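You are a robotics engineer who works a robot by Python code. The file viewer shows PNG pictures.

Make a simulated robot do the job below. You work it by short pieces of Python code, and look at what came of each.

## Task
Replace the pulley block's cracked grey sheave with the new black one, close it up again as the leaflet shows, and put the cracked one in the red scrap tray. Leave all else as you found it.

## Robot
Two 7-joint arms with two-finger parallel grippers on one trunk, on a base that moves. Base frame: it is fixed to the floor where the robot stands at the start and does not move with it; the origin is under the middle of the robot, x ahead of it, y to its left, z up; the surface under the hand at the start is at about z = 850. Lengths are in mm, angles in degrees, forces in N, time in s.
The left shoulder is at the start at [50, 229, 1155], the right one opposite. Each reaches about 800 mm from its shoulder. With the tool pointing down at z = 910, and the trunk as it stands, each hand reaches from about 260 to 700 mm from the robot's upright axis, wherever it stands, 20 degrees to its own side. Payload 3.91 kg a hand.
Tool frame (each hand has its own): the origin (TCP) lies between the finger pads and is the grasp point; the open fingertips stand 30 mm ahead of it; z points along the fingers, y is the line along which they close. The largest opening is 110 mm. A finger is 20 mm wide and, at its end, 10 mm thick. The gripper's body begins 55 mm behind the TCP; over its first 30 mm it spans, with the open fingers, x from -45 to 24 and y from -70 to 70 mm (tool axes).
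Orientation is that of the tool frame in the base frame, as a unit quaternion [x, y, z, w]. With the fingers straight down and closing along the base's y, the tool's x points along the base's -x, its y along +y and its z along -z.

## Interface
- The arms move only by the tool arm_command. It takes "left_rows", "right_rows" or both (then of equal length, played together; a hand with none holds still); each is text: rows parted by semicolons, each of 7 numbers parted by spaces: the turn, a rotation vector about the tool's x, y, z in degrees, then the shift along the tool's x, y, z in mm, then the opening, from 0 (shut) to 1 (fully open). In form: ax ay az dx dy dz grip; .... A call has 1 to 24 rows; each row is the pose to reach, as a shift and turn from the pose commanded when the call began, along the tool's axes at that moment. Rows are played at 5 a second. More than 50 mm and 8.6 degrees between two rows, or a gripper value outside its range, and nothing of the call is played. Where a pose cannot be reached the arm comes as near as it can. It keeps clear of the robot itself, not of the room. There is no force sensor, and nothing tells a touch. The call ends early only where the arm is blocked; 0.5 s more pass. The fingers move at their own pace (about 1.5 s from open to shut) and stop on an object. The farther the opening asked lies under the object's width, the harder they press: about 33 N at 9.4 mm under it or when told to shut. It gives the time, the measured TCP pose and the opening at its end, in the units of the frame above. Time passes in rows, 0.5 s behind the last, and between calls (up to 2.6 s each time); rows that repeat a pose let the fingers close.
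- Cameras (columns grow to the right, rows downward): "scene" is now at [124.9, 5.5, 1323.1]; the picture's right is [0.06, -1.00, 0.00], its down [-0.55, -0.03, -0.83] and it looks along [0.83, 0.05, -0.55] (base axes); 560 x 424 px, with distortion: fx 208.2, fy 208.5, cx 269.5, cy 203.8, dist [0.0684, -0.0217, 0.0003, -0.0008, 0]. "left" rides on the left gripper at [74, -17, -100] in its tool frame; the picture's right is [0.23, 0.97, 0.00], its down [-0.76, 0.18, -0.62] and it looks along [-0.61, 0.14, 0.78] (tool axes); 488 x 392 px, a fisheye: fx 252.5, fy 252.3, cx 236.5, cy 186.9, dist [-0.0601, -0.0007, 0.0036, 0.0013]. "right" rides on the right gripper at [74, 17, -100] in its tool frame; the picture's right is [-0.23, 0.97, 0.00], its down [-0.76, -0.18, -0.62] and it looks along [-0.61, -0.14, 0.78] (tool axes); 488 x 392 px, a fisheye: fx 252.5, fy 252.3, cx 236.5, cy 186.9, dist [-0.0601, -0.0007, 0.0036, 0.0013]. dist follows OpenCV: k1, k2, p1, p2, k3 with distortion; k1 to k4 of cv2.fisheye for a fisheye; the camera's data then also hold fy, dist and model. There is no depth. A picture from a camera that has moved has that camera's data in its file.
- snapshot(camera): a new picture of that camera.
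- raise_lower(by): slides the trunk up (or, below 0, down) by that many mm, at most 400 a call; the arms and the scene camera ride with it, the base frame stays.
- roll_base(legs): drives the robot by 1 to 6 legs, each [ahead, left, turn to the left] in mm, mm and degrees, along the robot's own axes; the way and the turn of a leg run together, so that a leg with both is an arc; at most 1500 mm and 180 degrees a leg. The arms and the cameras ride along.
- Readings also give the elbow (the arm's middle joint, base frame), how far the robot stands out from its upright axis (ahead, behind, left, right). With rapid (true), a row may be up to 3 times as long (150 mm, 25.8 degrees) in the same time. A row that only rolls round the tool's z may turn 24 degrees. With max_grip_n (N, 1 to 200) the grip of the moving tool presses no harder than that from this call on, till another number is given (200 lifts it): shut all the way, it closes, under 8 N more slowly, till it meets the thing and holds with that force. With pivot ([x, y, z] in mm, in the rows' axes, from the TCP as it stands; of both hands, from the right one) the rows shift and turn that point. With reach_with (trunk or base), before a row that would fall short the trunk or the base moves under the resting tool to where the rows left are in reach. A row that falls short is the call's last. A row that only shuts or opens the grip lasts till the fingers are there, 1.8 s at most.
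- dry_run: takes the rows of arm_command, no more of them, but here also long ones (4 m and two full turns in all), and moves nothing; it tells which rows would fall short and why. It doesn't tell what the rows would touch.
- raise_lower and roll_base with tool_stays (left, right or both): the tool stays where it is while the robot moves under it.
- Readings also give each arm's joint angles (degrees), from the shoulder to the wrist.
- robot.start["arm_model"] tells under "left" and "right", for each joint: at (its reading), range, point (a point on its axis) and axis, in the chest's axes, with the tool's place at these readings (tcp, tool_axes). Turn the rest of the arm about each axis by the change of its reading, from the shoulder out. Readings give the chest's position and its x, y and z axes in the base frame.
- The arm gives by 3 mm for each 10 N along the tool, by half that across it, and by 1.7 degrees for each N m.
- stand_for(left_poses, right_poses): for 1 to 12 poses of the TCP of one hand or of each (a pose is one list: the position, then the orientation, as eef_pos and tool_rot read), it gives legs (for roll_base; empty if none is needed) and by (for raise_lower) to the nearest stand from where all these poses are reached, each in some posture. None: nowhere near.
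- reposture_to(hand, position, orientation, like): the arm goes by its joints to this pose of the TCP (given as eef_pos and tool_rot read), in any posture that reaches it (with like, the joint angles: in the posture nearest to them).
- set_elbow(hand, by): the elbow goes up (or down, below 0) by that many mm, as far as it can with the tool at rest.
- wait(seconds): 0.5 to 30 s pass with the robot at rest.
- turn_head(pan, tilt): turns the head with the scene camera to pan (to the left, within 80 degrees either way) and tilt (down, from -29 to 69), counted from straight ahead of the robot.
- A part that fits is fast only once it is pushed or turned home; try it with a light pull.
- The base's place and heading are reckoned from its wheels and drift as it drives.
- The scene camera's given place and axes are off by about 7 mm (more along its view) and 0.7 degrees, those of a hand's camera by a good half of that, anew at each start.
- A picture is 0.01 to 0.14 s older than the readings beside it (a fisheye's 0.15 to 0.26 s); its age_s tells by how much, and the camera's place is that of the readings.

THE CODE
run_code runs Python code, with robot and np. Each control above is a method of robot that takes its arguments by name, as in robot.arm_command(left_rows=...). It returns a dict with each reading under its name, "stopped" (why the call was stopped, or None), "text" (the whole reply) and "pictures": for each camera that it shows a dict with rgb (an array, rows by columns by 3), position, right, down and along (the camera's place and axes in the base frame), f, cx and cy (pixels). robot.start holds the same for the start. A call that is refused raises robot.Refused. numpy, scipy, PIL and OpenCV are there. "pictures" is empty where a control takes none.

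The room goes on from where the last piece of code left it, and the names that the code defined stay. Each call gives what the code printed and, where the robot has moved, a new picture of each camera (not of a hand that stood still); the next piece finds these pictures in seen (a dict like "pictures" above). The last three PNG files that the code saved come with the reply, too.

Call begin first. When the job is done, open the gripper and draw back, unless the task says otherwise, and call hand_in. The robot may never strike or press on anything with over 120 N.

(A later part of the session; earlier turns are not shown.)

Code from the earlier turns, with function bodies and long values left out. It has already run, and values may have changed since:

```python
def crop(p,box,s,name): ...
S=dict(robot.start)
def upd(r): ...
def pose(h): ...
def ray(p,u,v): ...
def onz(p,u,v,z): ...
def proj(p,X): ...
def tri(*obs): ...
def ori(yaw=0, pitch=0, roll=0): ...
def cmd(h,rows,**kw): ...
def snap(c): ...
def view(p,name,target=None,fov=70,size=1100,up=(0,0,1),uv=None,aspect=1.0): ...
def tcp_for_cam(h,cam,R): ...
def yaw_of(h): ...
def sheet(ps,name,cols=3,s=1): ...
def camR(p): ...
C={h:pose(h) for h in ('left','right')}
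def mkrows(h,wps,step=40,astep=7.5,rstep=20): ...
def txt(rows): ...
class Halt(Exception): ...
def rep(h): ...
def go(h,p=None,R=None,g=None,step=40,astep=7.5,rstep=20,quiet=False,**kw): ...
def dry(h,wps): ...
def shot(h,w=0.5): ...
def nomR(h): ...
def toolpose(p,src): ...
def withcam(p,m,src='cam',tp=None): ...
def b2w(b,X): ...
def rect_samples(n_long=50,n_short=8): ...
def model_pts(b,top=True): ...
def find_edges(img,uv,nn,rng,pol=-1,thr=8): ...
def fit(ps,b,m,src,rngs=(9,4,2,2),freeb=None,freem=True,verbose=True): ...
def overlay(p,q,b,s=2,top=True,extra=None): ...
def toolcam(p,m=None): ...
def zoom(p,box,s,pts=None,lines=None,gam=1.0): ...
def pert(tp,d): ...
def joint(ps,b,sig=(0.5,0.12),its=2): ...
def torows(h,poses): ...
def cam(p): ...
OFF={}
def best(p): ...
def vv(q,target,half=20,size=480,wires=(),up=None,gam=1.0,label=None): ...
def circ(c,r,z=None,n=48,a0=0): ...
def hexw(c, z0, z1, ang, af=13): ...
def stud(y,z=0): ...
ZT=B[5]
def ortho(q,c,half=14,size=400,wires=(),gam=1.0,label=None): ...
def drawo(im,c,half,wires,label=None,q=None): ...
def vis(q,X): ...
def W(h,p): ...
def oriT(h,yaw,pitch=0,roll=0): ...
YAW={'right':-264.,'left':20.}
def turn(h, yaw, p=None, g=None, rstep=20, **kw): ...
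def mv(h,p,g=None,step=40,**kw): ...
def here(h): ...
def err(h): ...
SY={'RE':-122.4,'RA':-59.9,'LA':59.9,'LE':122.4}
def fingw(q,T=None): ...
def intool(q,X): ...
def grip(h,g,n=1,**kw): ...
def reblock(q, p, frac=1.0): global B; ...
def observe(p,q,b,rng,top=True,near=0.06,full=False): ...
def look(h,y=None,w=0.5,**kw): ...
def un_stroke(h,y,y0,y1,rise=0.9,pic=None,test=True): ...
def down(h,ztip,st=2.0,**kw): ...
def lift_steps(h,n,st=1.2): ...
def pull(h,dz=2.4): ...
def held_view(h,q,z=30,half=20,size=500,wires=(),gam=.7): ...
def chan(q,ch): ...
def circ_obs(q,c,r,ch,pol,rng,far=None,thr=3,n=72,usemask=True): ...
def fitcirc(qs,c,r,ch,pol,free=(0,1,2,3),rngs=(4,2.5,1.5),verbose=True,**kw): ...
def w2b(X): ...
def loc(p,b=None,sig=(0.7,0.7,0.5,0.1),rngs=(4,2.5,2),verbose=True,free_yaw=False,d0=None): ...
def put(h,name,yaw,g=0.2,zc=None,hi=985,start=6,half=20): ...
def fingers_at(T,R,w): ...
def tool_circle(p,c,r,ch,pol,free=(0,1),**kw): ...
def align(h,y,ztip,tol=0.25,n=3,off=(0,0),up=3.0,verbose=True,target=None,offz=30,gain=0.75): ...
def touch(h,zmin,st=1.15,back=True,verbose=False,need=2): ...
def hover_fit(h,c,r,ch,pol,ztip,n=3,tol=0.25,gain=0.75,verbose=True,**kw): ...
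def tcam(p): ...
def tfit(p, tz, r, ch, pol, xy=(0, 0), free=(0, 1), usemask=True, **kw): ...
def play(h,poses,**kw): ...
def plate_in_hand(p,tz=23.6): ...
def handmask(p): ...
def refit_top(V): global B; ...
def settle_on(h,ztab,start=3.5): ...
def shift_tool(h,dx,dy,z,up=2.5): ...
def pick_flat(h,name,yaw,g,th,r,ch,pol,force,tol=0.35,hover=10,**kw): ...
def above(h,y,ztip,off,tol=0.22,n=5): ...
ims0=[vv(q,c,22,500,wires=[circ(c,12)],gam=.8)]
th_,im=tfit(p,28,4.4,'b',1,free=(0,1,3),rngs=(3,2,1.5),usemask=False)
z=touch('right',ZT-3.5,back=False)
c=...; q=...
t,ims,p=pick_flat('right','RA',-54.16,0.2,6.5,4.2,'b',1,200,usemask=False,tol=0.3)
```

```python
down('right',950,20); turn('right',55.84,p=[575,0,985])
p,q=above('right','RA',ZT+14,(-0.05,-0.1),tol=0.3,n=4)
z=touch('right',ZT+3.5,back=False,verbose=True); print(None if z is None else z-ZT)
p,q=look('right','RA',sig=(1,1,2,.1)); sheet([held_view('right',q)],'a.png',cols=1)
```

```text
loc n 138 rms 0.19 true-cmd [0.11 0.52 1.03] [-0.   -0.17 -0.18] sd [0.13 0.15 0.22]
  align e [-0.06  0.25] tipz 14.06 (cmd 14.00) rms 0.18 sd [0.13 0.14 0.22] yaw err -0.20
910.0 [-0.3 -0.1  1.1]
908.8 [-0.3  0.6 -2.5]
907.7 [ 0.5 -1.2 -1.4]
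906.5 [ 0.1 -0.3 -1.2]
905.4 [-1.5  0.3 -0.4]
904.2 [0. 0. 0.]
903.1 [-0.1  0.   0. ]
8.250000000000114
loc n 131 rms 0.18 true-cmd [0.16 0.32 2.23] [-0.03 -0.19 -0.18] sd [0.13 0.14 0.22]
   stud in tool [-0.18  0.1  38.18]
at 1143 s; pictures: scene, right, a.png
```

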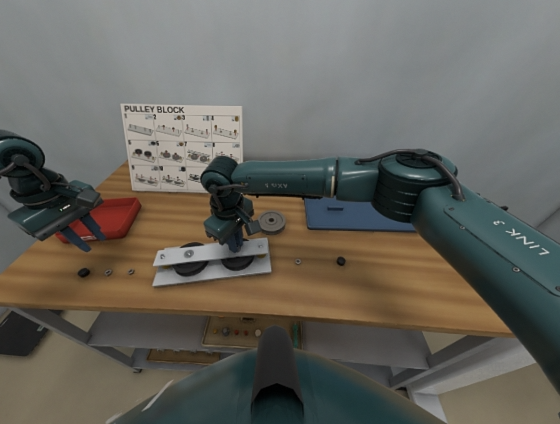

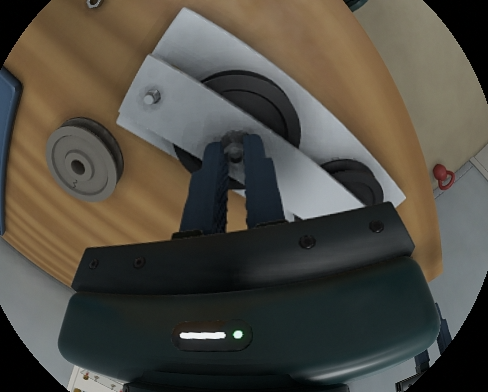

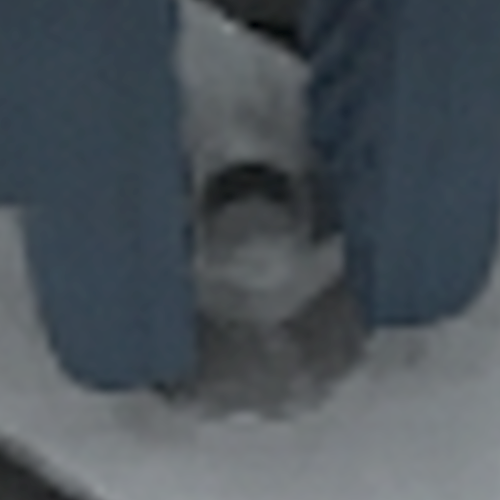

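```python
turn('right',-124.16,rstep=10); p,q=look('right','RA',sig=(1,1,2,.1)); rep('right')
turn('right',-244.16,rstep=10); p,q=look('right','RA',sig=(1,1,2,.1)); rep('right')
z0=pose('right')[0][2]; x0=here('right').copy()
down('right',ZT+9.5,1.3); print('pull: moved',pose('right')[0][2]-z0); p,q=look('right','RA',sig=(1,1,2,.1))
```

```text
loc n 140 rms 0.25 true-cmd [0.45 0.4  1.5 ] [ 0.16 -0.12 -0.44] sd [0.12 0.2  0.18]
   stud in tool [-0.13 -0.19 37.45]
right t 1147.9 cmd [572.   50.7 928. ] [-124.3   -0.2    0. ] err [0.3 1.5 7.7] [ 0.3 -0.3 -0.3] w 11.9 J7 21.8
loc n 102 rms 0.22 true-cmd [0.14 0.12 1.31] [ 0.17 -0.34 -0.3 ] sd [0.1  0.13 0.17]
   stud in tool [-0.27 -0.06 37.26]
right t 1151.1 cmd [572.   50.7 928. ] [115.7   0.1   0.2] err [-0.4  1.   6.7] [ 0.3 -0.5 -0.1] w 11.9 J7 141.5
pull: moved 0.0
loc n 104 rms 0.19 true-cmd [ 0.26  0.11 -2.19] [ 0.15 -0.21 -0.28] sd [0.1  0.12 0.17]
   stud in tool [-0.3  -0.04 37.31]
at 1152 s; pictures: scene, right
```

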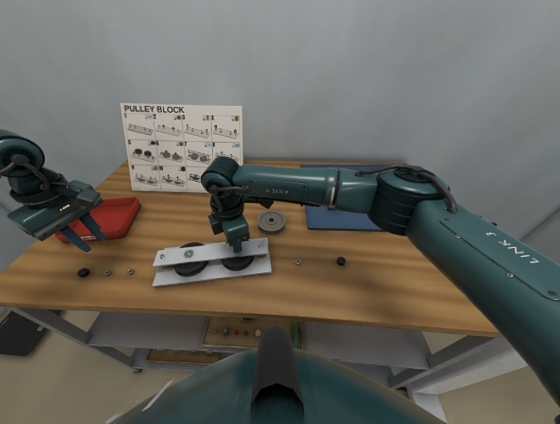

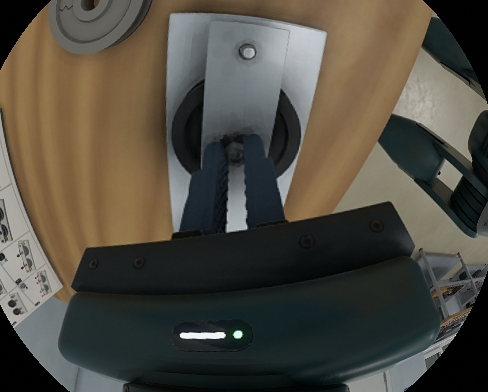

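```python
ON={'RA':300}; START={'RA':8.18}
def nutz(y): return START[y]-ON[y]/360*1.25
def regrip(h,y,y0,ztip):
    grip(h,0.19); turn(h,y0)
    p=shot(h); q=loc(p,verbose=False,sig=(1.2,1.2,1.2,.1)); T,R=q['T']; e=stud(SY[y],0)[:2]-(T+R.apply([0,0,30]))[:2]
    OFF[h][2]+=q['e'][2]*0.7
    xx=here(h)[:2]+e*0.75
    play(h,mkrows(h,[(W(h,[*xx,ztip+32.4]),None),(W(h,[*xx,ztip+31.2]),None),(W(h,[*xx,ztip+30]),None)]))
    w=grip(h,0); return w,e,q
def on_stroke(h,y,y0,deg):
    floor=2.0 if y[1]=='A' else 0.0; drop=deg/360*1.25
    ztip=ZT+max(nutz(y)+0.6,floor+1.0+drop)
    w,e,q=regrip(h,y,y0,ztip)
    p=shot(h); q0=loc(p,verbose=False,sig=(1,1,1.5,.1))
    down(h,ztip-drop/2-0.2); turn(h,y0-deg,rstep=16); ON[y]+=deg
    p=shot(h); q1=loc(p,verbose=False,sig=(1,1,1.5,.1),free_yaw=True); dy=(pose(h)[1]*C[h][1].inv()).as_rotvec(degrees=True)[2]
    print(y,'on',ON[y],'e',e,'w',w,S[h+'_grip_width'],'tip %.2f -> %.2f'%(q0['T'][0][2]-30-ZT,q1['T'][0][2]-30-ZT),'nut should be %.2f'%nutz(y),'yaw lag %.2f vis %.2f'%(dy,q1['er'][2]),'stud',intool(q1,stud(SY[y],ZT))[:2])
    return held_view(h,q1,size=400)
down('right',ZT+7.3)
ims=[on_stroke('right','RA',55.84,300) for k in range(4)]
sheet(ims,'a.png',cols=4)
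```

```text
RA on 600 e [0.55 0.45] w 11.9 11.8 tip 7.54 -> 6.84 nut should be 6.10 yaw lag 0.01 vis -0.11 stud [-0.31 -0.1 ]
RA on 900 e [0.48 0.11] w 11.8 11.8 tip 6.65 -> 5.98 nut should be 5.05 yaw lag -0.05 vis -0.08 stud [-0.45 -0.07]
RA on 1200 e [ 0.15 -0.27] w 12.2 12.1 tip 5.84 -> 5.25 nut should be 4.01 yaw lag -0.15 vis -0.24 stud [ 0.18 -0.17]
RA on 1500 e [-0.53  0.58] w 12.0 12.0 tip 4.23 -> 3.68 nut should be 2.97 yaw lag 0.11 vis -0.00 stud [-0.09 -0.06]
at 1202 s; pictures: scene, right, a.png
```

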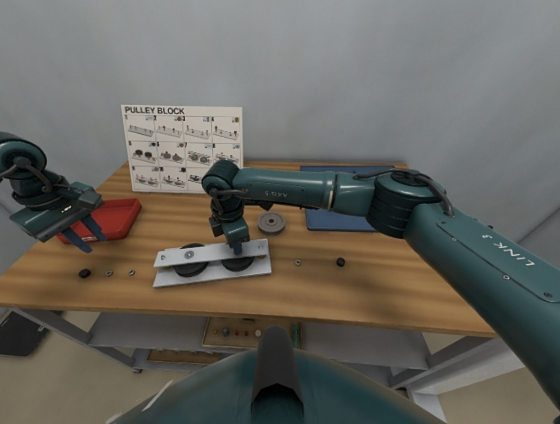

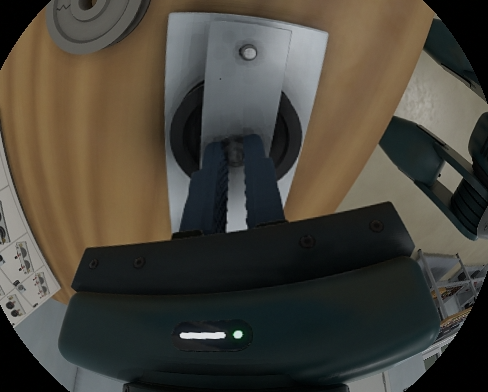

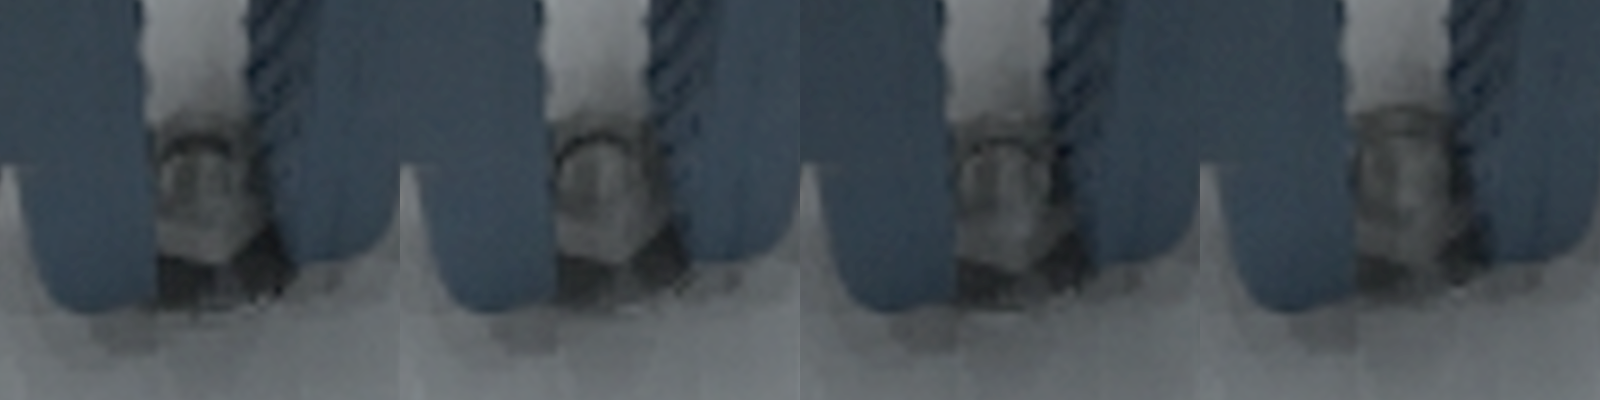

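```python
def lag(h): return (pose(h)[1]*C[h][1].inv()).as_rotvec(degrees=True)[2]
def snug(h,y,y0,first,step=12,maxdeg=300,dw=0.35):
    floor=2.0 if y[1]=='A' else 0.0; ztip=ZT+floor+1.0+max(0,nutz(y)-floor)
    w,e,q=regrip(h,y,y0,ztip); print('w',w,'e',e)
    down(h,ztip-0.6)
    if first: turn(h,y0-first,rstep=12); ON[y]+=first
    done=first; w0=S[h+'_grip_width']; print(' after',ON[y],'w',w0,'lag %.2f'%lag(h))
    while done+step<=maxdeg:
        turn(h,YAW[h]-step,rstep=4); done+=step; ON[y]+=step
        p=shot(h); q=loc(p,verbose=False,sig=(1,1,1.5,.1),free_yaw=True); blk=(q['T'][1]*p['R'].inv()).as_rotvec(degrees=True)[2]
        print(' ',ON[y],'w',S[h+'_grip_width'],'lag %.2f'%lag(h),'block %.2f'%-blk,'tip %.2f'%(q['T'][0][2]-30-ZT))
        if S[h+'_grip_width']>w0+dw or lag(h)>0.9 or abs(blk)>0.8: return True,q
    return False,q
ok,q=snug('right','RA',55.84,180); print(ok)
sheet([held_view('right',q)],'a.png',cols=1)
```

```text
w 12.1 e [ 0.5  -0.26]
 after 1680 w 12.1 lag 0.22
  1692 w 12.1 lag -0.04 block 0.04 tip 2.96
  1704 w 12.1 lag -0.04 block 0.02 tip 2.93
  1716 w 12.1 lag 0.31 block 0.13 tip 2.82
  1728 w 12.1 lag -0.04 block 0.12 tip 2.66
  1740 w 12.1 lag 0.03 block -0.01 tip 2.71
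  1752 w 12.1 lag 0.53 block 0.15 tip 2.67
  1764 w 12.2 lag 0.15 block 0.07 tip 2.73
  1776 w 12.2 lag 0.29 block 0.04 tip 2.86
  1788 w 12.2 lag 0.22 block 0.04 tip 3.04
  1800 w 12.4 lag 0.17 block -0.06 tip 3.26
False
at 1228 s; pictures: scene, a.png
```

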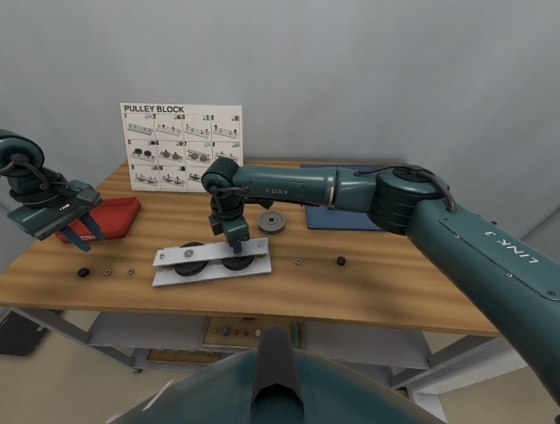

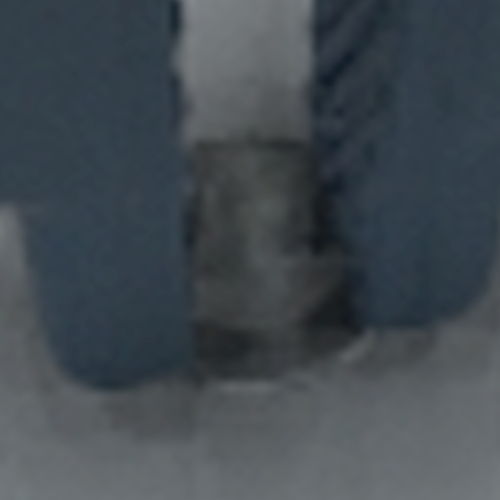

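```python
ok,q=snug('right','RA',55.84,0,step=6,maxdeg=120,dw=1.0); print(ok)
sheet([held_view('right',q)],'a.png',cols=1)
```

```text
w 12.4 e [ 0.11 -0.14]
 after 1800 w 12.4 lag 0.07
  1806 w 12.4 lag 0.43 block 0.00 tip 3.30
  1812 w 12.4 lag 0.58 block 0.05 tip 3.22
  1818 w 12.4 lag 0.45 block -0.04 tip 3.11
  1824 w 12.5 lag 0.32 block -0.11 tip 3.11
  1830 w 12.5 lag 0.04 block -0.34 tip 3.28
  1836 w 12.3 lag 0.42 block -0.13 tip 3.18
  1842 w 13.1 lag 0.06 block -0.24 tip 3.02
  1848 w 13.4 lag 0.18 block -0.07 tip 3.07
  1854 w 13.9 lag 0.34 block -0.13 tip 2.96
True
at 1246 s; pictures: scene, right, a.png
```

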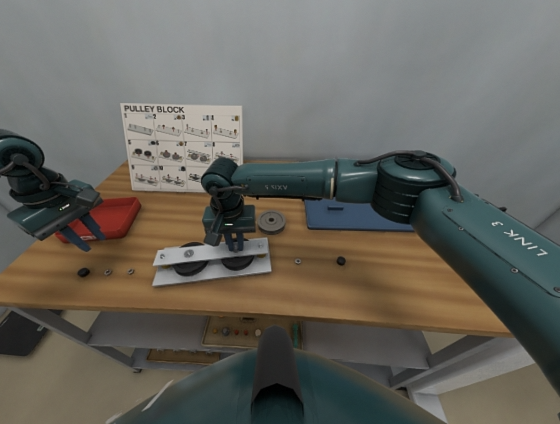

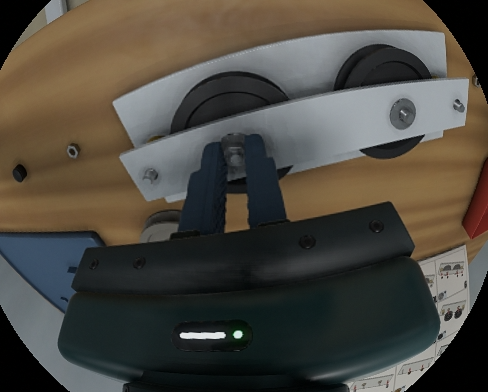

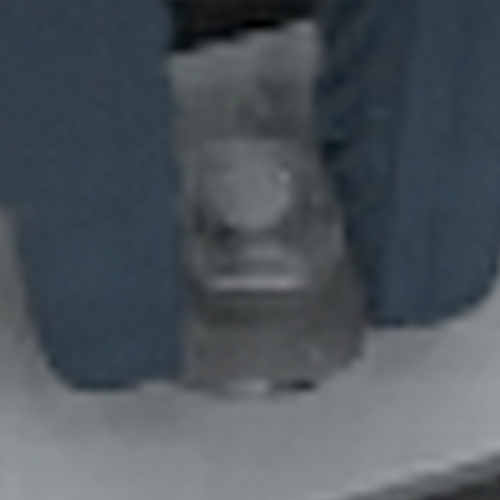

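```python
grip('right',0.2); down('right',ZT+22,3); turn('right',-114.16); p,q=look('right','RA'); c=stud(SY['RA'],ZT+8.5)
ims0=[vv(q,c,16,500,wires=[circ(c,7.5),circ(c,3,ZT+11.7)],gam=.8)]
down('right',955)
t,ims,p=pick_flat('right','RE',-54.16,0.2,6.5,4.2,'b',1,200,usemask=False,tol=0.3)
sheet(ims0+ims,'a.png',cols=4)
```

```text
loc n 149 rms 0.19 true-cmd [-1.26 -0.38  0.02] [-0.13  0.07  0.04] sd [0.12 0.2  0.15]
   stud in tool [ 0.87  0.36 52.02]
  hover e [-1.48  0.08] at [ 558.97 -109.59] tool z 867.2
  hover e [ 0.27 -0.3 ] at [ 558.93 -109.68] tool z 867.6
bench at cmd -1.1
  in tool [-0.1  -0.02 23.5   4.18]
12.1 12.0
  gripped [-0.09 -0.14 23.5   4.17]
  lifted [-0.02 -0.15 23.5   4.18] 12.0
at 1269 s; pictures: scene, right, a.png
```

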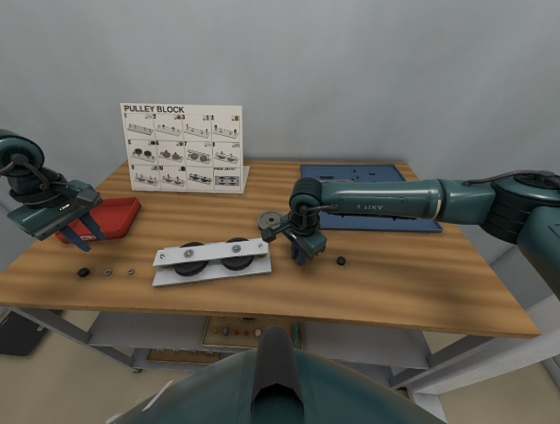

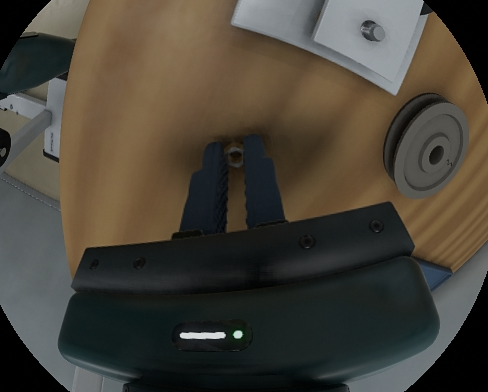

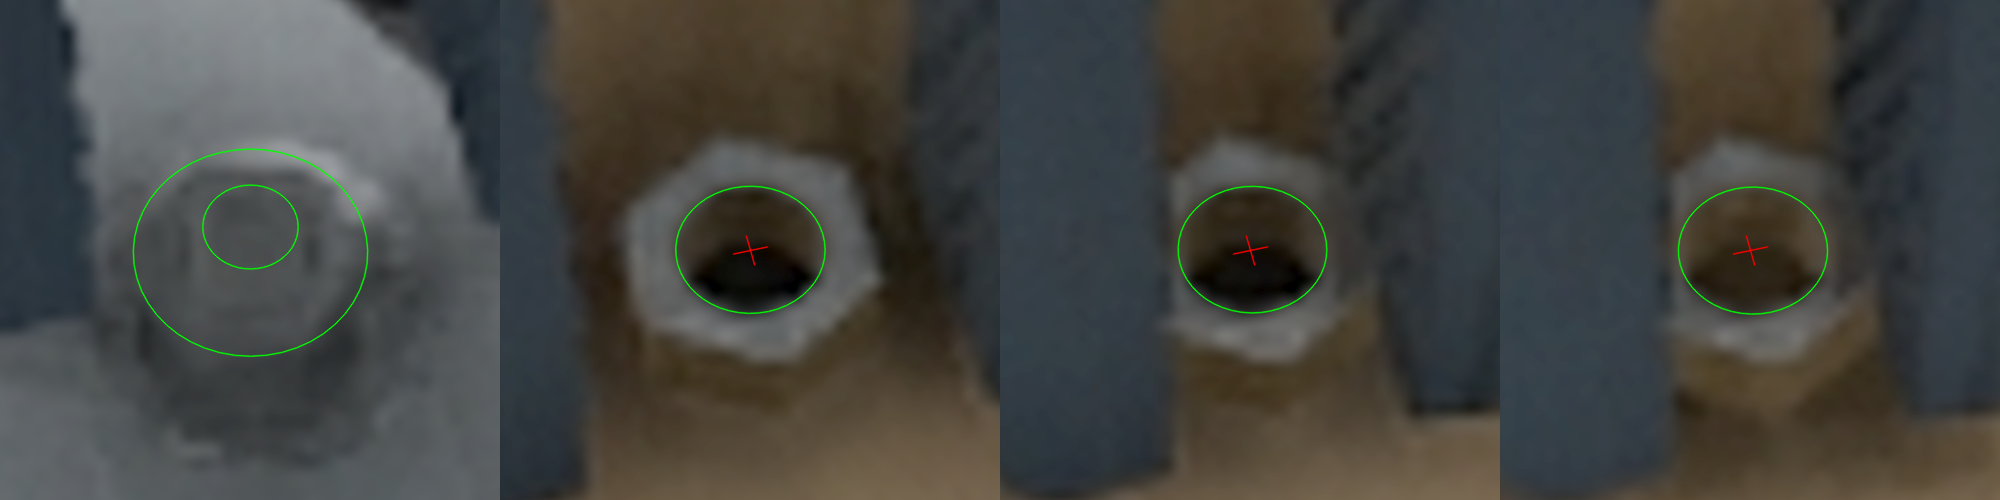

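```python
def start_nut(h,y,y0,off):
    floor=2.0 if y[1]=='A' else 0.0
    down(h,950,20); turn(h,y0,p=stud(SY[y],985))
    p,q=above(h,y,ZT+12+floor,off,tol=0.3,n=4)
    z=touch(h,ZT+1.5+floor,back=False); 
    p,q=look(h,y,sig=(1,1,2,.1)); s=q['T'][0][2]-30-ZT; print('touch cmd',None if z is None else round(z-ZT,2),'true',round(s,2)); ims=[held_view(h,q,size=400)]
    if abs(s-floor-6.2)>0.9: print('unexpected height'); sheet(ims,'a.png',cols=1); raise Halt()
    START[y]=floor+6.2
    turn(h,y0-300,rstep=10); ON[y]=300
    p,q=look(h,y,sig=(1,1,2,.1)); ims+=[held_view(h,q,size=400)]
    z0=pose(h)[0][2]; down(h,here(h)[2]-30+3.6,1.3); d=pose(h)[0][2]-z0
    p,q2=look(h,y,sig=(1,1,2,.1)); d2=q2['T'][0][2]-q['T'][0][2]; print('pull: moved %.2f, by picture %.2f'%(d,d2))
    down(h,here(h)[2]-30-2.2)
    return abs(d2)<0.5,ims
ok,ims=start_nut('right','RE',55.84,(-0.05,-0.12)); print(ok)
if ok: ims+=[on_stroke('right','RE',55.84,300) for k in range(4)]
sheet(ims,'a.png',cols=3)
```

```text
loc n 93 rms 0.19 true-cmd [-1.33  1.34 -0.82] [ 0.06 -0.35 -0.13] sd [0.18 0.24 0.44]
  align e [-0.09  0.58] tipz 12.48 (cmd 12.00) rms 0.25 sd [0.18 0.27 0.44] yaw err -0.13
  align e [ 0.04 -0.19] tipz 12.39 (cmd 12.00) rms 0.23 sd [0.18 0.27 0.44] yaw err -0.14
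loc n 87 rms 0.27 true-cmd [-1.37  0.71  2.94] [ 0.01 -0.26 -0.13] sd [0.18 0.28 0.48]
   stud in tool [-0.31 -0.11 36.89]
touch cmd 6.25 true 6.89
loc n 38 rms 0.19 true-cmd [-0.78 -0.33  2.62] [ 0.14 -0.19  0.01] sd [0.18 0.53 0.29]
   stud in tool [-1.16 -0.24 36.57]
loc n 38 rms 0.19 true-cmd [-0.55 -0.09 -0.93] [0.   0.02 0.15] sd [0.18 0.48 0.29]
   stud in tool [-1.06 -0.09 36.62]
pull: moved 0.00, by picture 0.05
True
RE on 600 e [-0.36  0.19] w 12.1 12.1 tip 5.94 -> 5.72 nut should be 4.12 yaw lag 0.01 vis -0.17 stud [-0.32 -0.12]
RE on 900 e [ 0.08 -0.08] w 12.1 12.1 tip 4.35 -> 4.09 nut should be 3.08 yaw lag 0.01 vis -0.07 stud [-0.35 -0.19]
RE on 1200 e [-0.3  -0.22] w 12.1 12.0 tip 2.46 -> 2.11 nut should be 2.03 yaw lag 0.17 vis 0.09 stud [ 0.04 -0.21]
RE on 1500 e [0.91 0.1 ] w 12.0 12.0 tip 1.67 -> 1.52 nut should be 0.99 yaw lag 0.11 vis -0.15 stud [-0.31 -0.12]
at 1344 s; pictures: scene, right, a.png
```

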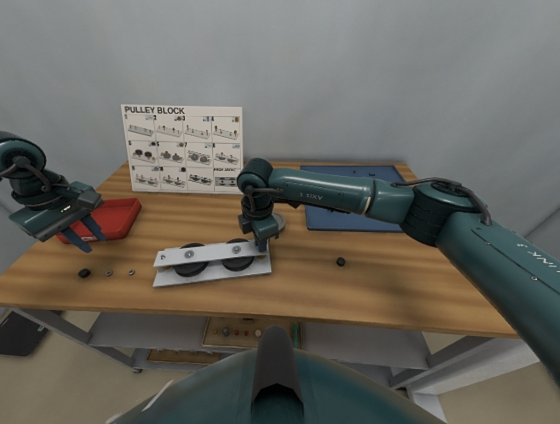

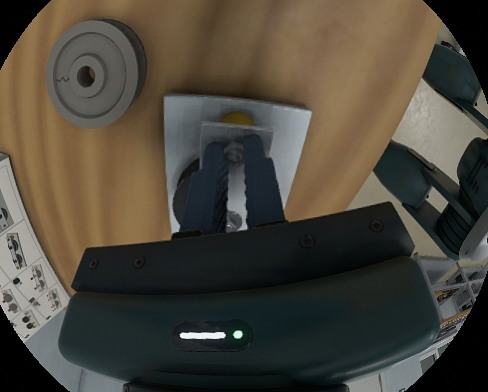

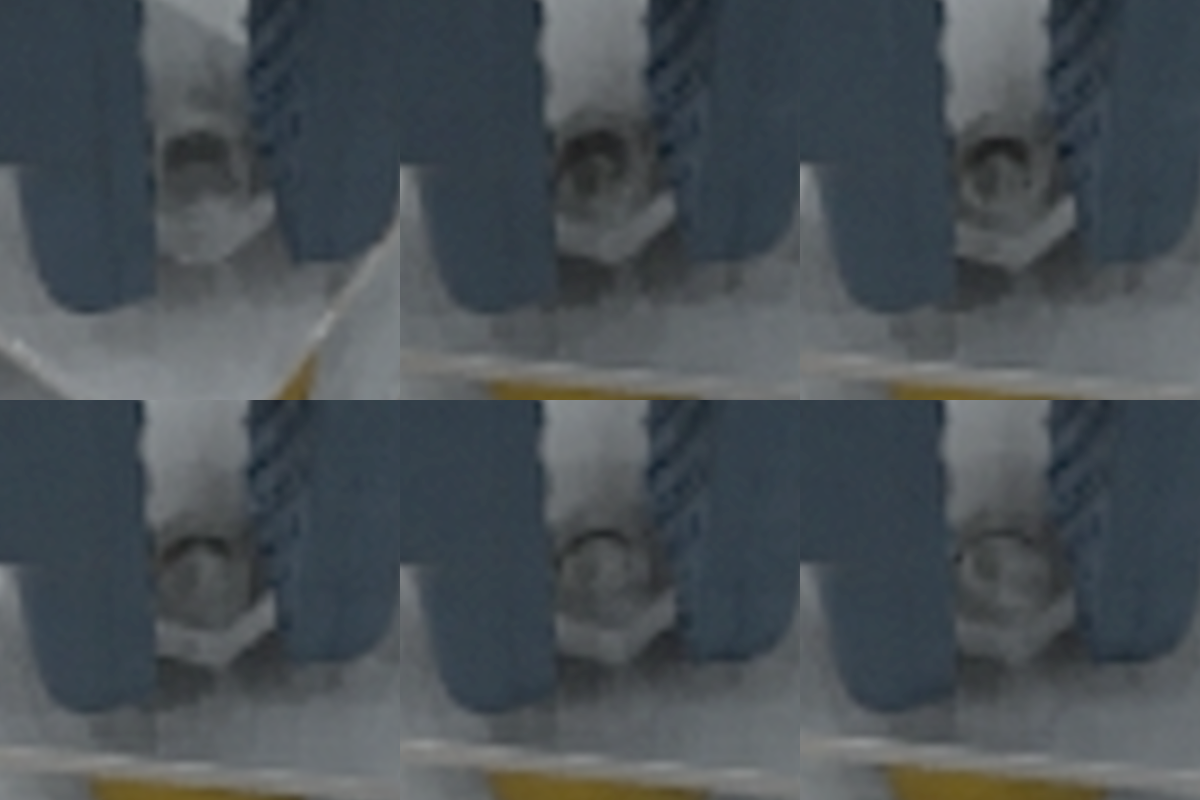

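```python
ok,q=snug('right','RE',55.84,240,step=12,dw=1.0); print(ok)
if not ok: ok,q=snug('right','RE',55.84,0,step=8,maxdeg=240,dw=1.0); print(ok)
sheet([held_view('right',q)],'a.png',cols=1)
```

```text
w 12.2 e [0.45 0.68]
 after 1740 w 12.1 lag -0.08
  1752 w 12.1 lag 0.29 block 0.07 tip 1.64
  1764 w 12.1 lag -0.10 block 0.03 tip 1.48
  1776 w 12.1 lag -0.07 block -0.03 tip 1.33
  1788 w 12.1 lag 0.22 block 0.17 tip 1.38
  1800 w 12.1 lag 0.01 block 0.08 tip 1.55
False
w 12.3 e [-0.6  -0.41]
 after 1800 w 12.3 lag -0.19
  1808 w 12.3 lag 0.33 block -0.02 tip 0.13
  1816 w 12.3 lag 0.15 block 0.01 tip 0.58
  1824 w 12.4 lag 0.43 block 0.04 tip 0.40
  1832 w 12.4 lag 0.51 block 0.04 tip 0.54
  1840 w 12.4 lag 0.37 block 0.00 tip 0.69
  1848 w 12.4 lag 0.30 block -0.00 tip 0.50
  1856 w 12.2 lag 0.62 block -0.06 tip 0.58
  1864 w 12.6 lag 0.48 block 0.05 tip 0.58
  1872 w 13.2 lag 0.29 block 0.03 tip 0.69
  1880 w 13.7 lag 0.51 block 0.01 tip 0.63
True
at 1381 s; pictures: scene, right, a.png
```

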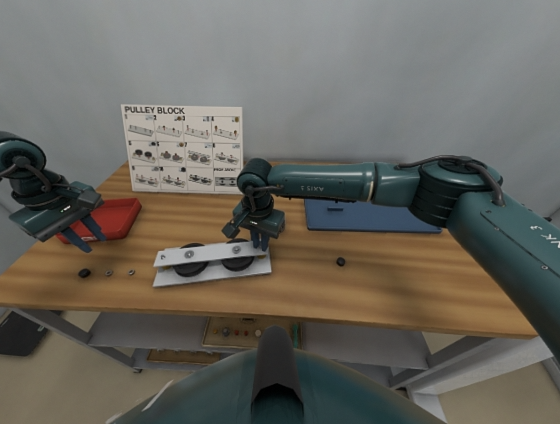

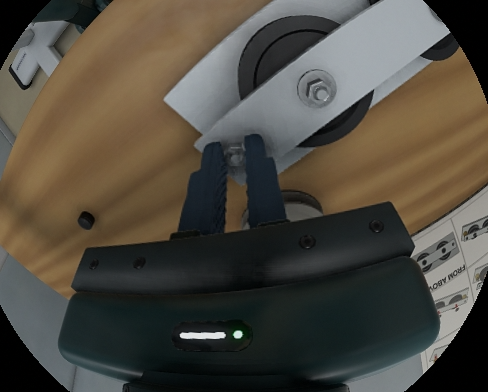

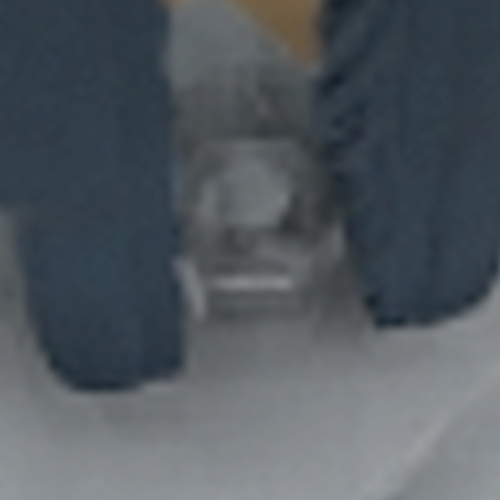

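```python
grip('right',0.2); down('right',ZT+20,3); down('right',960); turn('right',-84.16,p=[560,-200,1000],g=0.3)
t,ims,p=pick_flat('left','LA',65.84,0.2,6.5,4.2,'b',1,200,usemask=False,tol=0.3)
sheet(ims,'a.png',cols=3)
```

```text
hover e [-0.83  0.43] at [538.97 381.87] tool z 868.8
  hover e [-0.5  -0.43] at [538.76 380.31] tool z 867.55
bench at cmd -2.25
  in tool [ 0.09  0.44 23.5   4.06]
12.1 12.1
  gripped [ 0.25  0.03 23.5   3.98]
  lifted [ 0.16  0.24 23.5   3.93] 12.1
at 1404 s; pictures: scene, right, left, a.png
```

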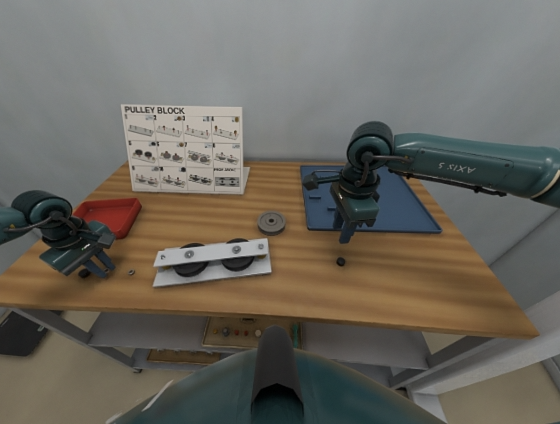

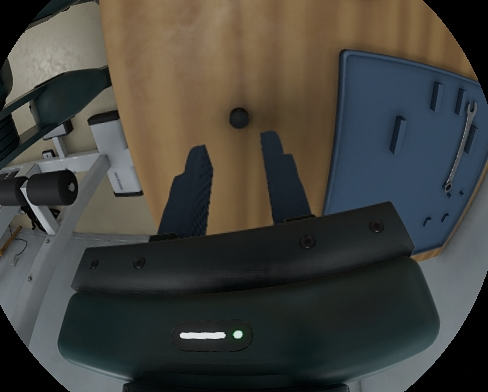

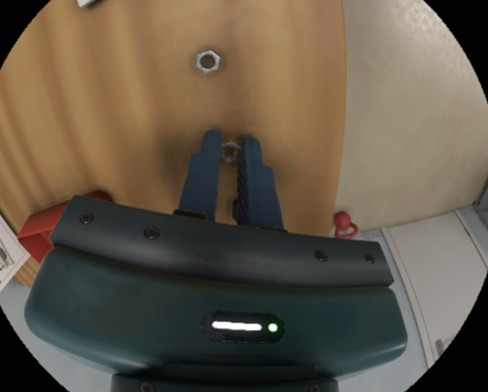

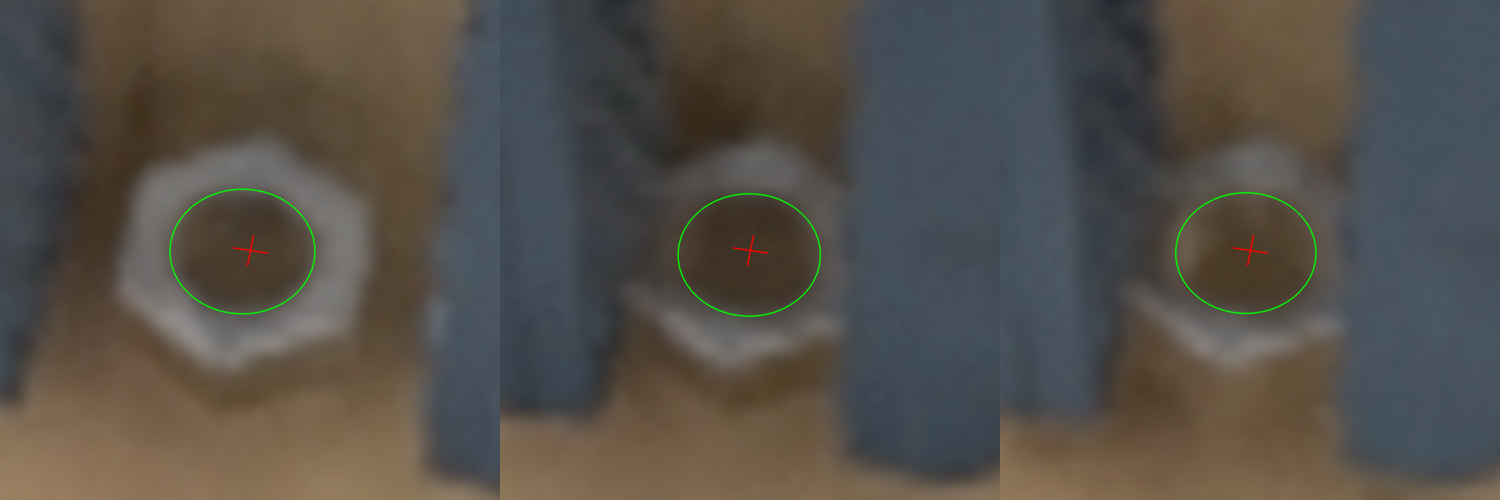

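```python
ok,ims=start_nut('left','LA',275.84,(0.15,0.05)); print(ok)
if ok: ims+=[on_stroke('left','LA',275.84,300) for k in range(4)]
sheet(ims,'a.png',cols=3)
```

```text
loc n 107 rms 0.26 true-cmd [ 0.55 -0.01  1.39] [-0.09 -0.04  0.21] sd [0.12 0.14 0.21]
  align e [-0.09 -0.16] tipz 14.50 (cmd 14.00) rms 0.27 sd [0.11 0.13 0.21] yaw err 0.20
loc n 103 rms 0.31 true-cmd [0.24 0.33 2.46] [ 0.07 -0.03  0.21] sd [0.11 0.12 0.21]
   stud in tool [-0.31  0.31 38.41]
touch cmd 8.25 true 8.41
loc n 155 rms 0.37 true-cmd [ 0.25 -0.03  1.57] [-0.1   0.01 -0.21] sd [0.15 0.15 0.18]
   stud in tool [-0.24  0.33 37.52]
loc n 158 rms 0.37 true-cmd [ 0.33 -0.08 -1.97] [-0.09  0.11  0.11] sd [0.15 0.15 0.18]
   stud in tool [-0.22  0.36 37.58]
pull: moved 0.00, by picture 0.06
True
LA on 600 e [0.29 0.01] w 12.3 12.3 tip 7.96 -> 7.08 nut should be 6.12 yaw lag 0.07 vis 0.18 stud [0.05 0.28]
LA on 900 e [ 0.31 -0.89] w 12.2 12.2 tip 6.80 -> 5.72 nut should be 5.07 yaw lag 0.18 vis -0.03 stud [0.14 0.28]
LA on 1200 e [0.24 0.25] w 12.4 12.3 tip 5.89 -> 4.89 nut should be 4.03 yaw lag 0.18 vis 0.06 stud [0.58 0.33]
LA on 1500 e [ 0.02 -0.03] w 11.9 11.9 tip 4.67 -> 3.67 nut should be 2.99 yaw lag -0.04 vis -0.19 stud [0.01 0.34]
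at 1479 s; pictures: scene, left, a.png
```

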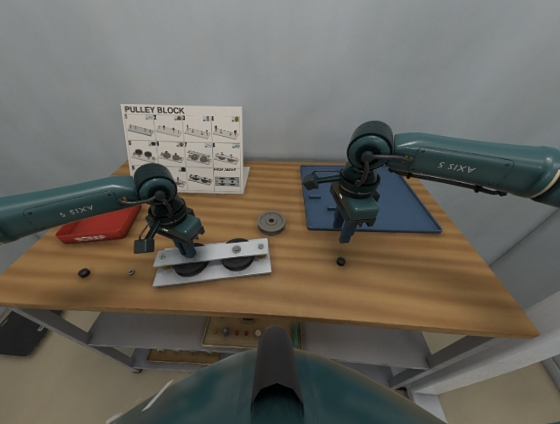

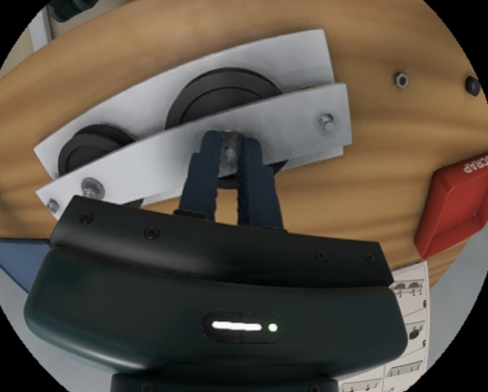

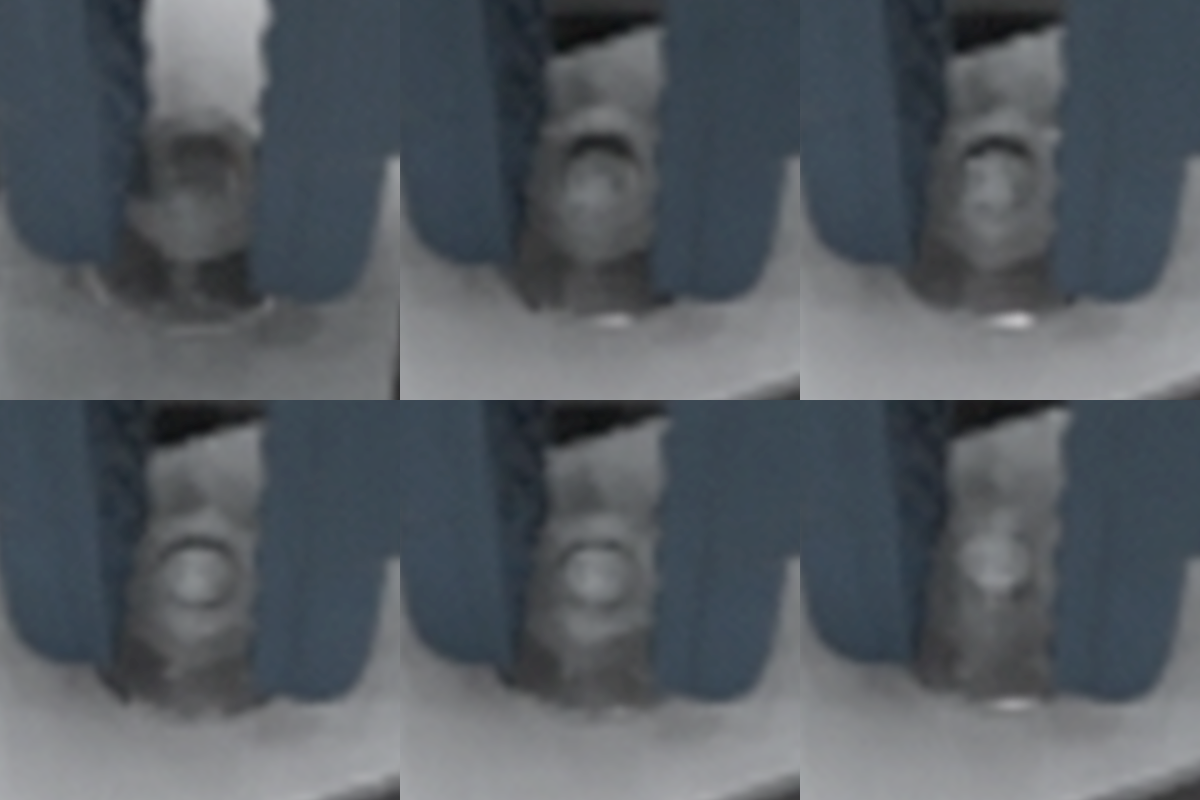

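```python
ok,q=snug('left','LA',275.84,240,step=12,dw=1.0); print(ok)
if not ok: ok,q=snug('left','LA',275.84,0,step=8,maxdeg=240,dw=1.0); print(ok)
ims=[held_view('left',q)]
grip('left',0.2); down('left',ZT+22,3); down('left',945)
V=[]
for y,pp in((185.84,[530,110,975]),(65.84,[566,130,985]),(5.84,[600,110,975])):
    turn('left',y,p=pp,g=0.75); V.append(shot('left'))
qs=refit_top(V)
sheet(ims,'a.png',cols=1)
```

```text
w 12.6 e [-0.33 -0.35]
 after 1740 w 12.5 lag 0.19
  1752 w 12.5 lag 0.09 block 0.26 tip 3.12
  1764 w 12.5 lag -0.10 block 0.03 tip 3.18
  1776 w 12.5 lag 0.08 block 0.06 tip 3.01
  1788 w 12.6 lag 0.15 block 0.06 tip 2.97
  1800 w 12.6 lag 0.29 block 0.02 tip 3.15
False
w 12.4 e [-0.26 -0.13]
 after 1800 w 12.5 lag 0.11
  1808 w 12.5 lag 0.09 block -0.25 tip 2.87
  1816 w 12.0 lag 0.13 block -0.22 tip 2.94
  1824 w 12.0 lag 0.21 block -0.17 tip 2.64
  1832 w 12.0 lag 0.36 block -0.26 tip 2.54
  1840 w 12.4 lag 0.14 block 0.04 tip 2.55
  1848 w 12.5 lag 0.35 block -0.06 tip 2.61
  1856 w 12.5 lag 0.33 block -0.02 tip 2.58
  1864 w 13.0 lag 0.35 block 0.03 tip 2.43
  1872 w 13.3 lag 0.21 block 0.03 tip 2.43
  1880 w 13.5 lag 0.29 block 0.04 tip 2.62
  1888 w 13.7 lag 0.10 block 0.06 tip 2.57
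True
loc n 245 rms 0.16 true-cmd [ 0.13 -0.17  0.19] [-0.11  0.   -0.26] sd [0.14 0.22 0.13]
loc n 192 rms 0.23 true-cmd [-0.12  0.58  0.13] [-0.13 -0.12  0.09] sd [0.14 0.22 0.2 ]
loc n 256 rms 0.23 true-cmd [-0.11  0.28 -0.07] [ 0.01 -0.14 -0.  ] sd [0.14 0.22 0.13]
top offset [0.27 0.65 0.14]
at 1536 s; pictures: scene, left, a.png
```

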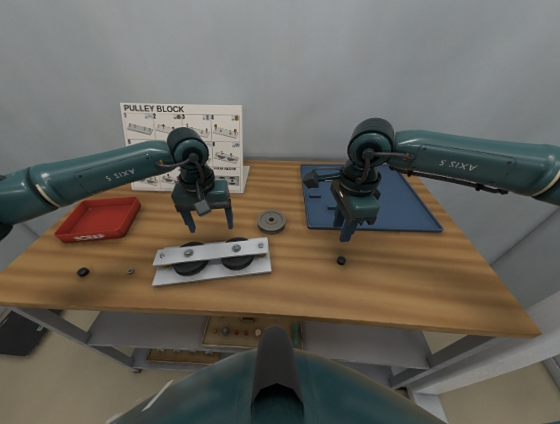

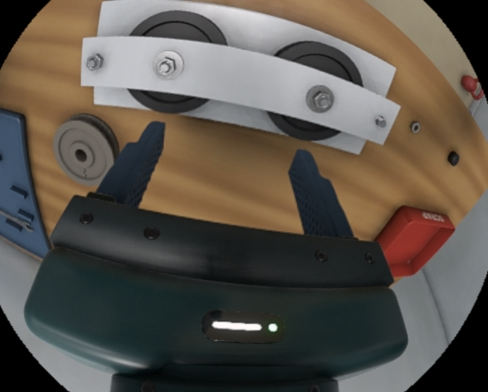

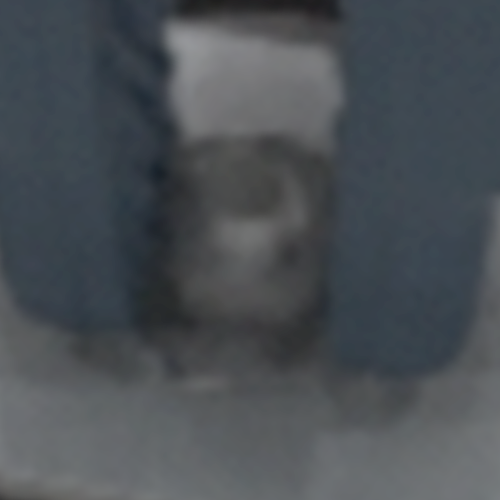

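```python
t,ims,p=pick_flat('left','LE',65.84,0.2,6.5,4.2,'b',1,200,usemask=False,tol=0.3)
def start_nut(h,y,y0,off,deg=300):
    floor=2.0 if y[1]=='A' else 0.0
    down(h,950,20); turn(h,y0,p=stud(SY[y],985))
    p,q=above(h,y,ZT+12+floor,off,tol=0.3,n=4)
    z=touch(h,ZT+1.5+floor,back=False); 
    p,q=look(h,y,sig=(1,1,2,.1)); s=q['T'][0][2]-30-ZT; print('touch cmd',None if z is None else round(z-ZT,2),'true',round(s,2)); ims=[held_view(h,q,size=400)]
    if abs(s-floor-6.2)>1.1: print('unexpected height'); sheet(ims,'a.png',cols=1); raise Halt()
    START[y]=floor+6.2
    turn(h,y0-deg,rstep=10); ON[y]=deg
    p,q=look(h,y,sig=(1,1,2,.1)); ims+=[held_view(h,q,size=400)]
    z0=pose(h)[0][2]; down(h,here(h)[2]-30+3.6,1.3); d=pose(h)[0][2]-z0
    p,q2=look(h,y,sig=(1,1,2,.1)); d2=q2['T'][0][2]-q['T'][0][2]; print('pull: moved %.2f, by picture %.2f'%(d,d2))
    down(h,here(h)[2]-30-2.2)
    return abs(d2)<0.5,ims
ok=False; ims=[]
if abs(t[0])<0.6 and 11.5<S['left_grip_width']<12.8:
    ok,ims=start_nut('left','LE',235.84,(t[0],0.05),deg=260); print(ok)
if ok: ims+=[on_stroke('left','LE',275.84,300) for k in range(4)]
if ims: sheet(ims,'a.png',cols=3)
```

```text
hover e [-0.35 -0.48] at [539.96 325.12] tool z 866.95
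bench at cmd -1.1
  in tool [ 0.53  0.03 23.5   4.12]
  in tool [ 0.47 -0.08 23.5   4.1 ]
  in tool [-0.36  0.15 23.5   4.13]
  in tool [ 0.53 -0.19 23.5   4.09]
12.3 12.3
  gripped [-0.03  0.06 23.5   4.  ]
  lifted [ 0.57 -0.37 23.5   3.46] 12.2
loc n 79 rms 0.24 true-cmd [ 1.56 -0.64 -0.04] [0.04 0.14 0.08] sd [0.17 0.36 0.35]
  align e [-0.32  0.05] tipz 11.96 (cmd 12.00) rms 0.24 sd [0.17 0.36 0.35] yaw err 0.07
  align e [0.03 0.  ] tipz 12.09 (cmd 12.00) rms 0.23 sd [0.16 0.37 0.35] yaw err 0.08
loc n 78 rms 0.25 true-cmd [ 2.13 -0.39  2.47] [-0.16  0.04  0.01] sd [0.16 0.41 0.35]
   stud in tool [ 0.23 -0.17 36.41]
touch cmd 6.25 true 6.42
loc n 118 rms 0.32 true-cmd [ 1.65 -0.21  1.85] [ 0.09 -0.28 -0.08] sd [0.19 0.14 0.4 ]
   stud in tool [-0.27  0.06 35.8 ]
loc n 119 rms 0.32 true-cmd [ 1.65 -0.15 -1.65] [ 0.08 -0.28 -0.09] sd [0.19 0.14 0.4 ]
   stud in tool [-0.3   0.02 35.91]
pull: moved 0.10, by picture 0.10
True
LE on 560 e [ 0.71 -0.75] w 11.8 11.8 tip 5.59 -> 4.89 nut should be 4.26 yaw lag 0.07 vis -0.13 stud [-0.12  0.03]
LE on 860 e [ 0.28 -0.34] w 12.3 12.2 tip 4.93 -> 3.98 nut should be 3.21 yaw lag 0.07 vis -0.19 stud [0.21 0.07]
LE on 1160 e [0.15 0.05] w 12.3 12.2 tip 3.57 -> 2.60 nut should be 2.17 yaw lag -0.04 vis -0.37 stud [0.3  0.02]
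LE on 1460 e [-0.02  0.03] w 12.3 12.2 tip 2.96 -> 2.32 nut should be 1.13 yaw lag 0.18 vis -0.05 stud [0.37 0.05]
at 1627 s; pictures: scene, left, a.png
```

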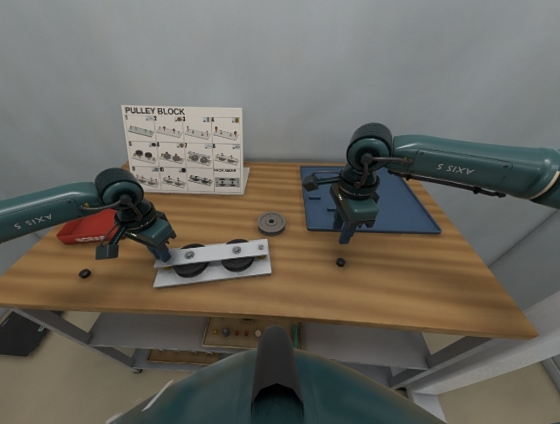

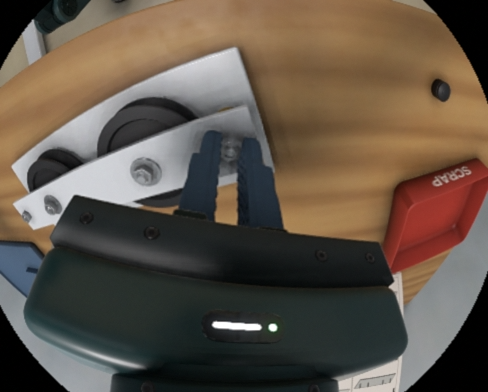

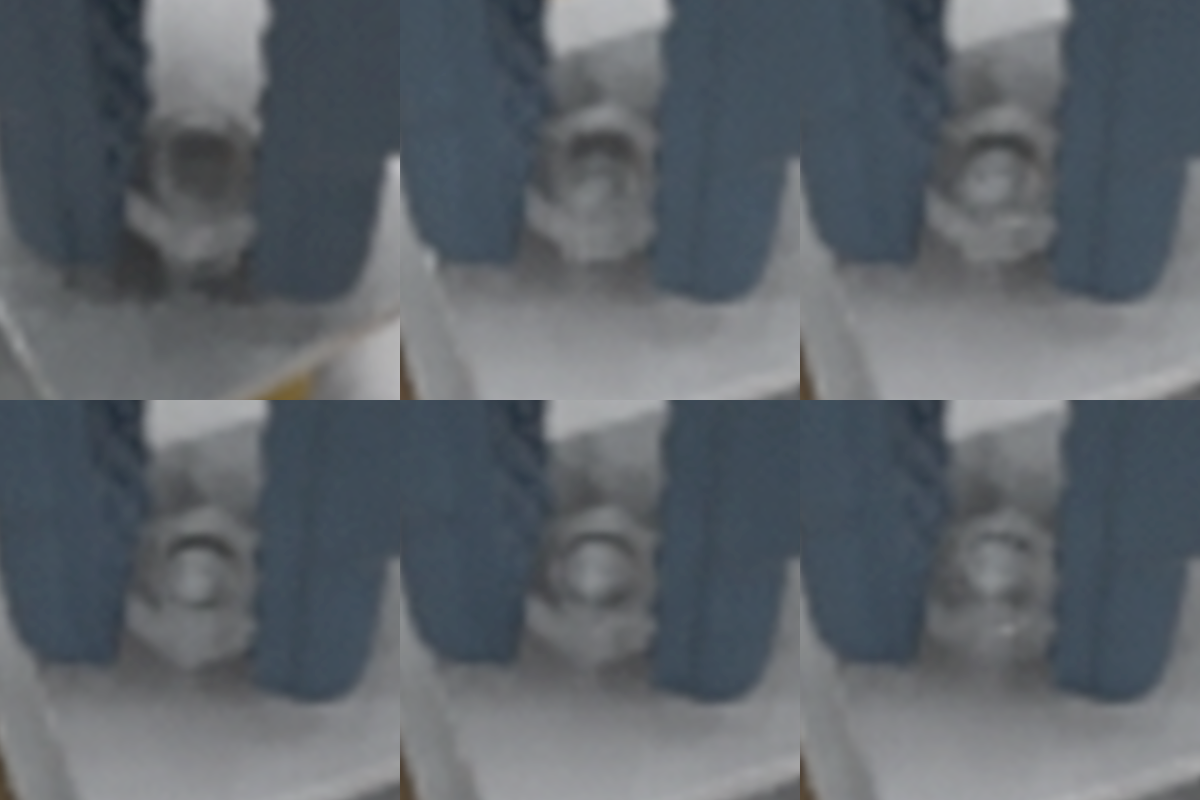

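```python
ok,q=snug('left','LE',275.84,276,step=12,dw=1.0); print(ok)
if not ok: ok,q=snug('left','LE',275.84,32,step=8,maxdeg=240,dw=1.1); print(ok)
ims=[held_view('left',q)]
grip('left',0.2); down('left',ZT+22,3); down('left',955)
turn('left',65.84,p=[540,400,1000],g=0.33)
sheet(ims,'a.png',cols=1)
```

```text
w 12.3 e [-0.31 -0.3 ]
 after 1736 w 12.2 lag -0.04
  1748 w 12.2 lag 0.02 block 0.14 tip 1.59
  1760 w 12.2 lag -0.16 block 0.06 tip 1.48
False
w 12.1 e [0.25 0.48]
 after 1792 w 12.0 lag -0.05
  1800 w 12.0 lag 0.14 block -0.01 tip 1.35
  1808 w 12.0 lag 0.35 block -0.04 tip 1.35
  1816 w 12.0 lag 0.07 block 0.11 tip 1.96
  1824 w 12.1 lag 0.35 block -0.03 tip 1.56
  1832 w 12.1 lag 0.54 block 0.15 tip 1.55
  1840 w 12.1 lag 0.52 block 0.00 tip 1.32
  1848 w 12.1 lag 0.22 block -0.16 tip 1.34
  1856 w 12.2 lag 0.31 block 0.03 tip 1.31
  1864 w 12.5 lag 0.40 block 0.11 tip 1.45
  1872 w 12.8 lag 0.21 block -0.11 tip 1.17
  1880 w 13.4 lag 0.18 block -0.04 tip 1.20
True
at 1672 s; pictures: scene, left, a.png
```

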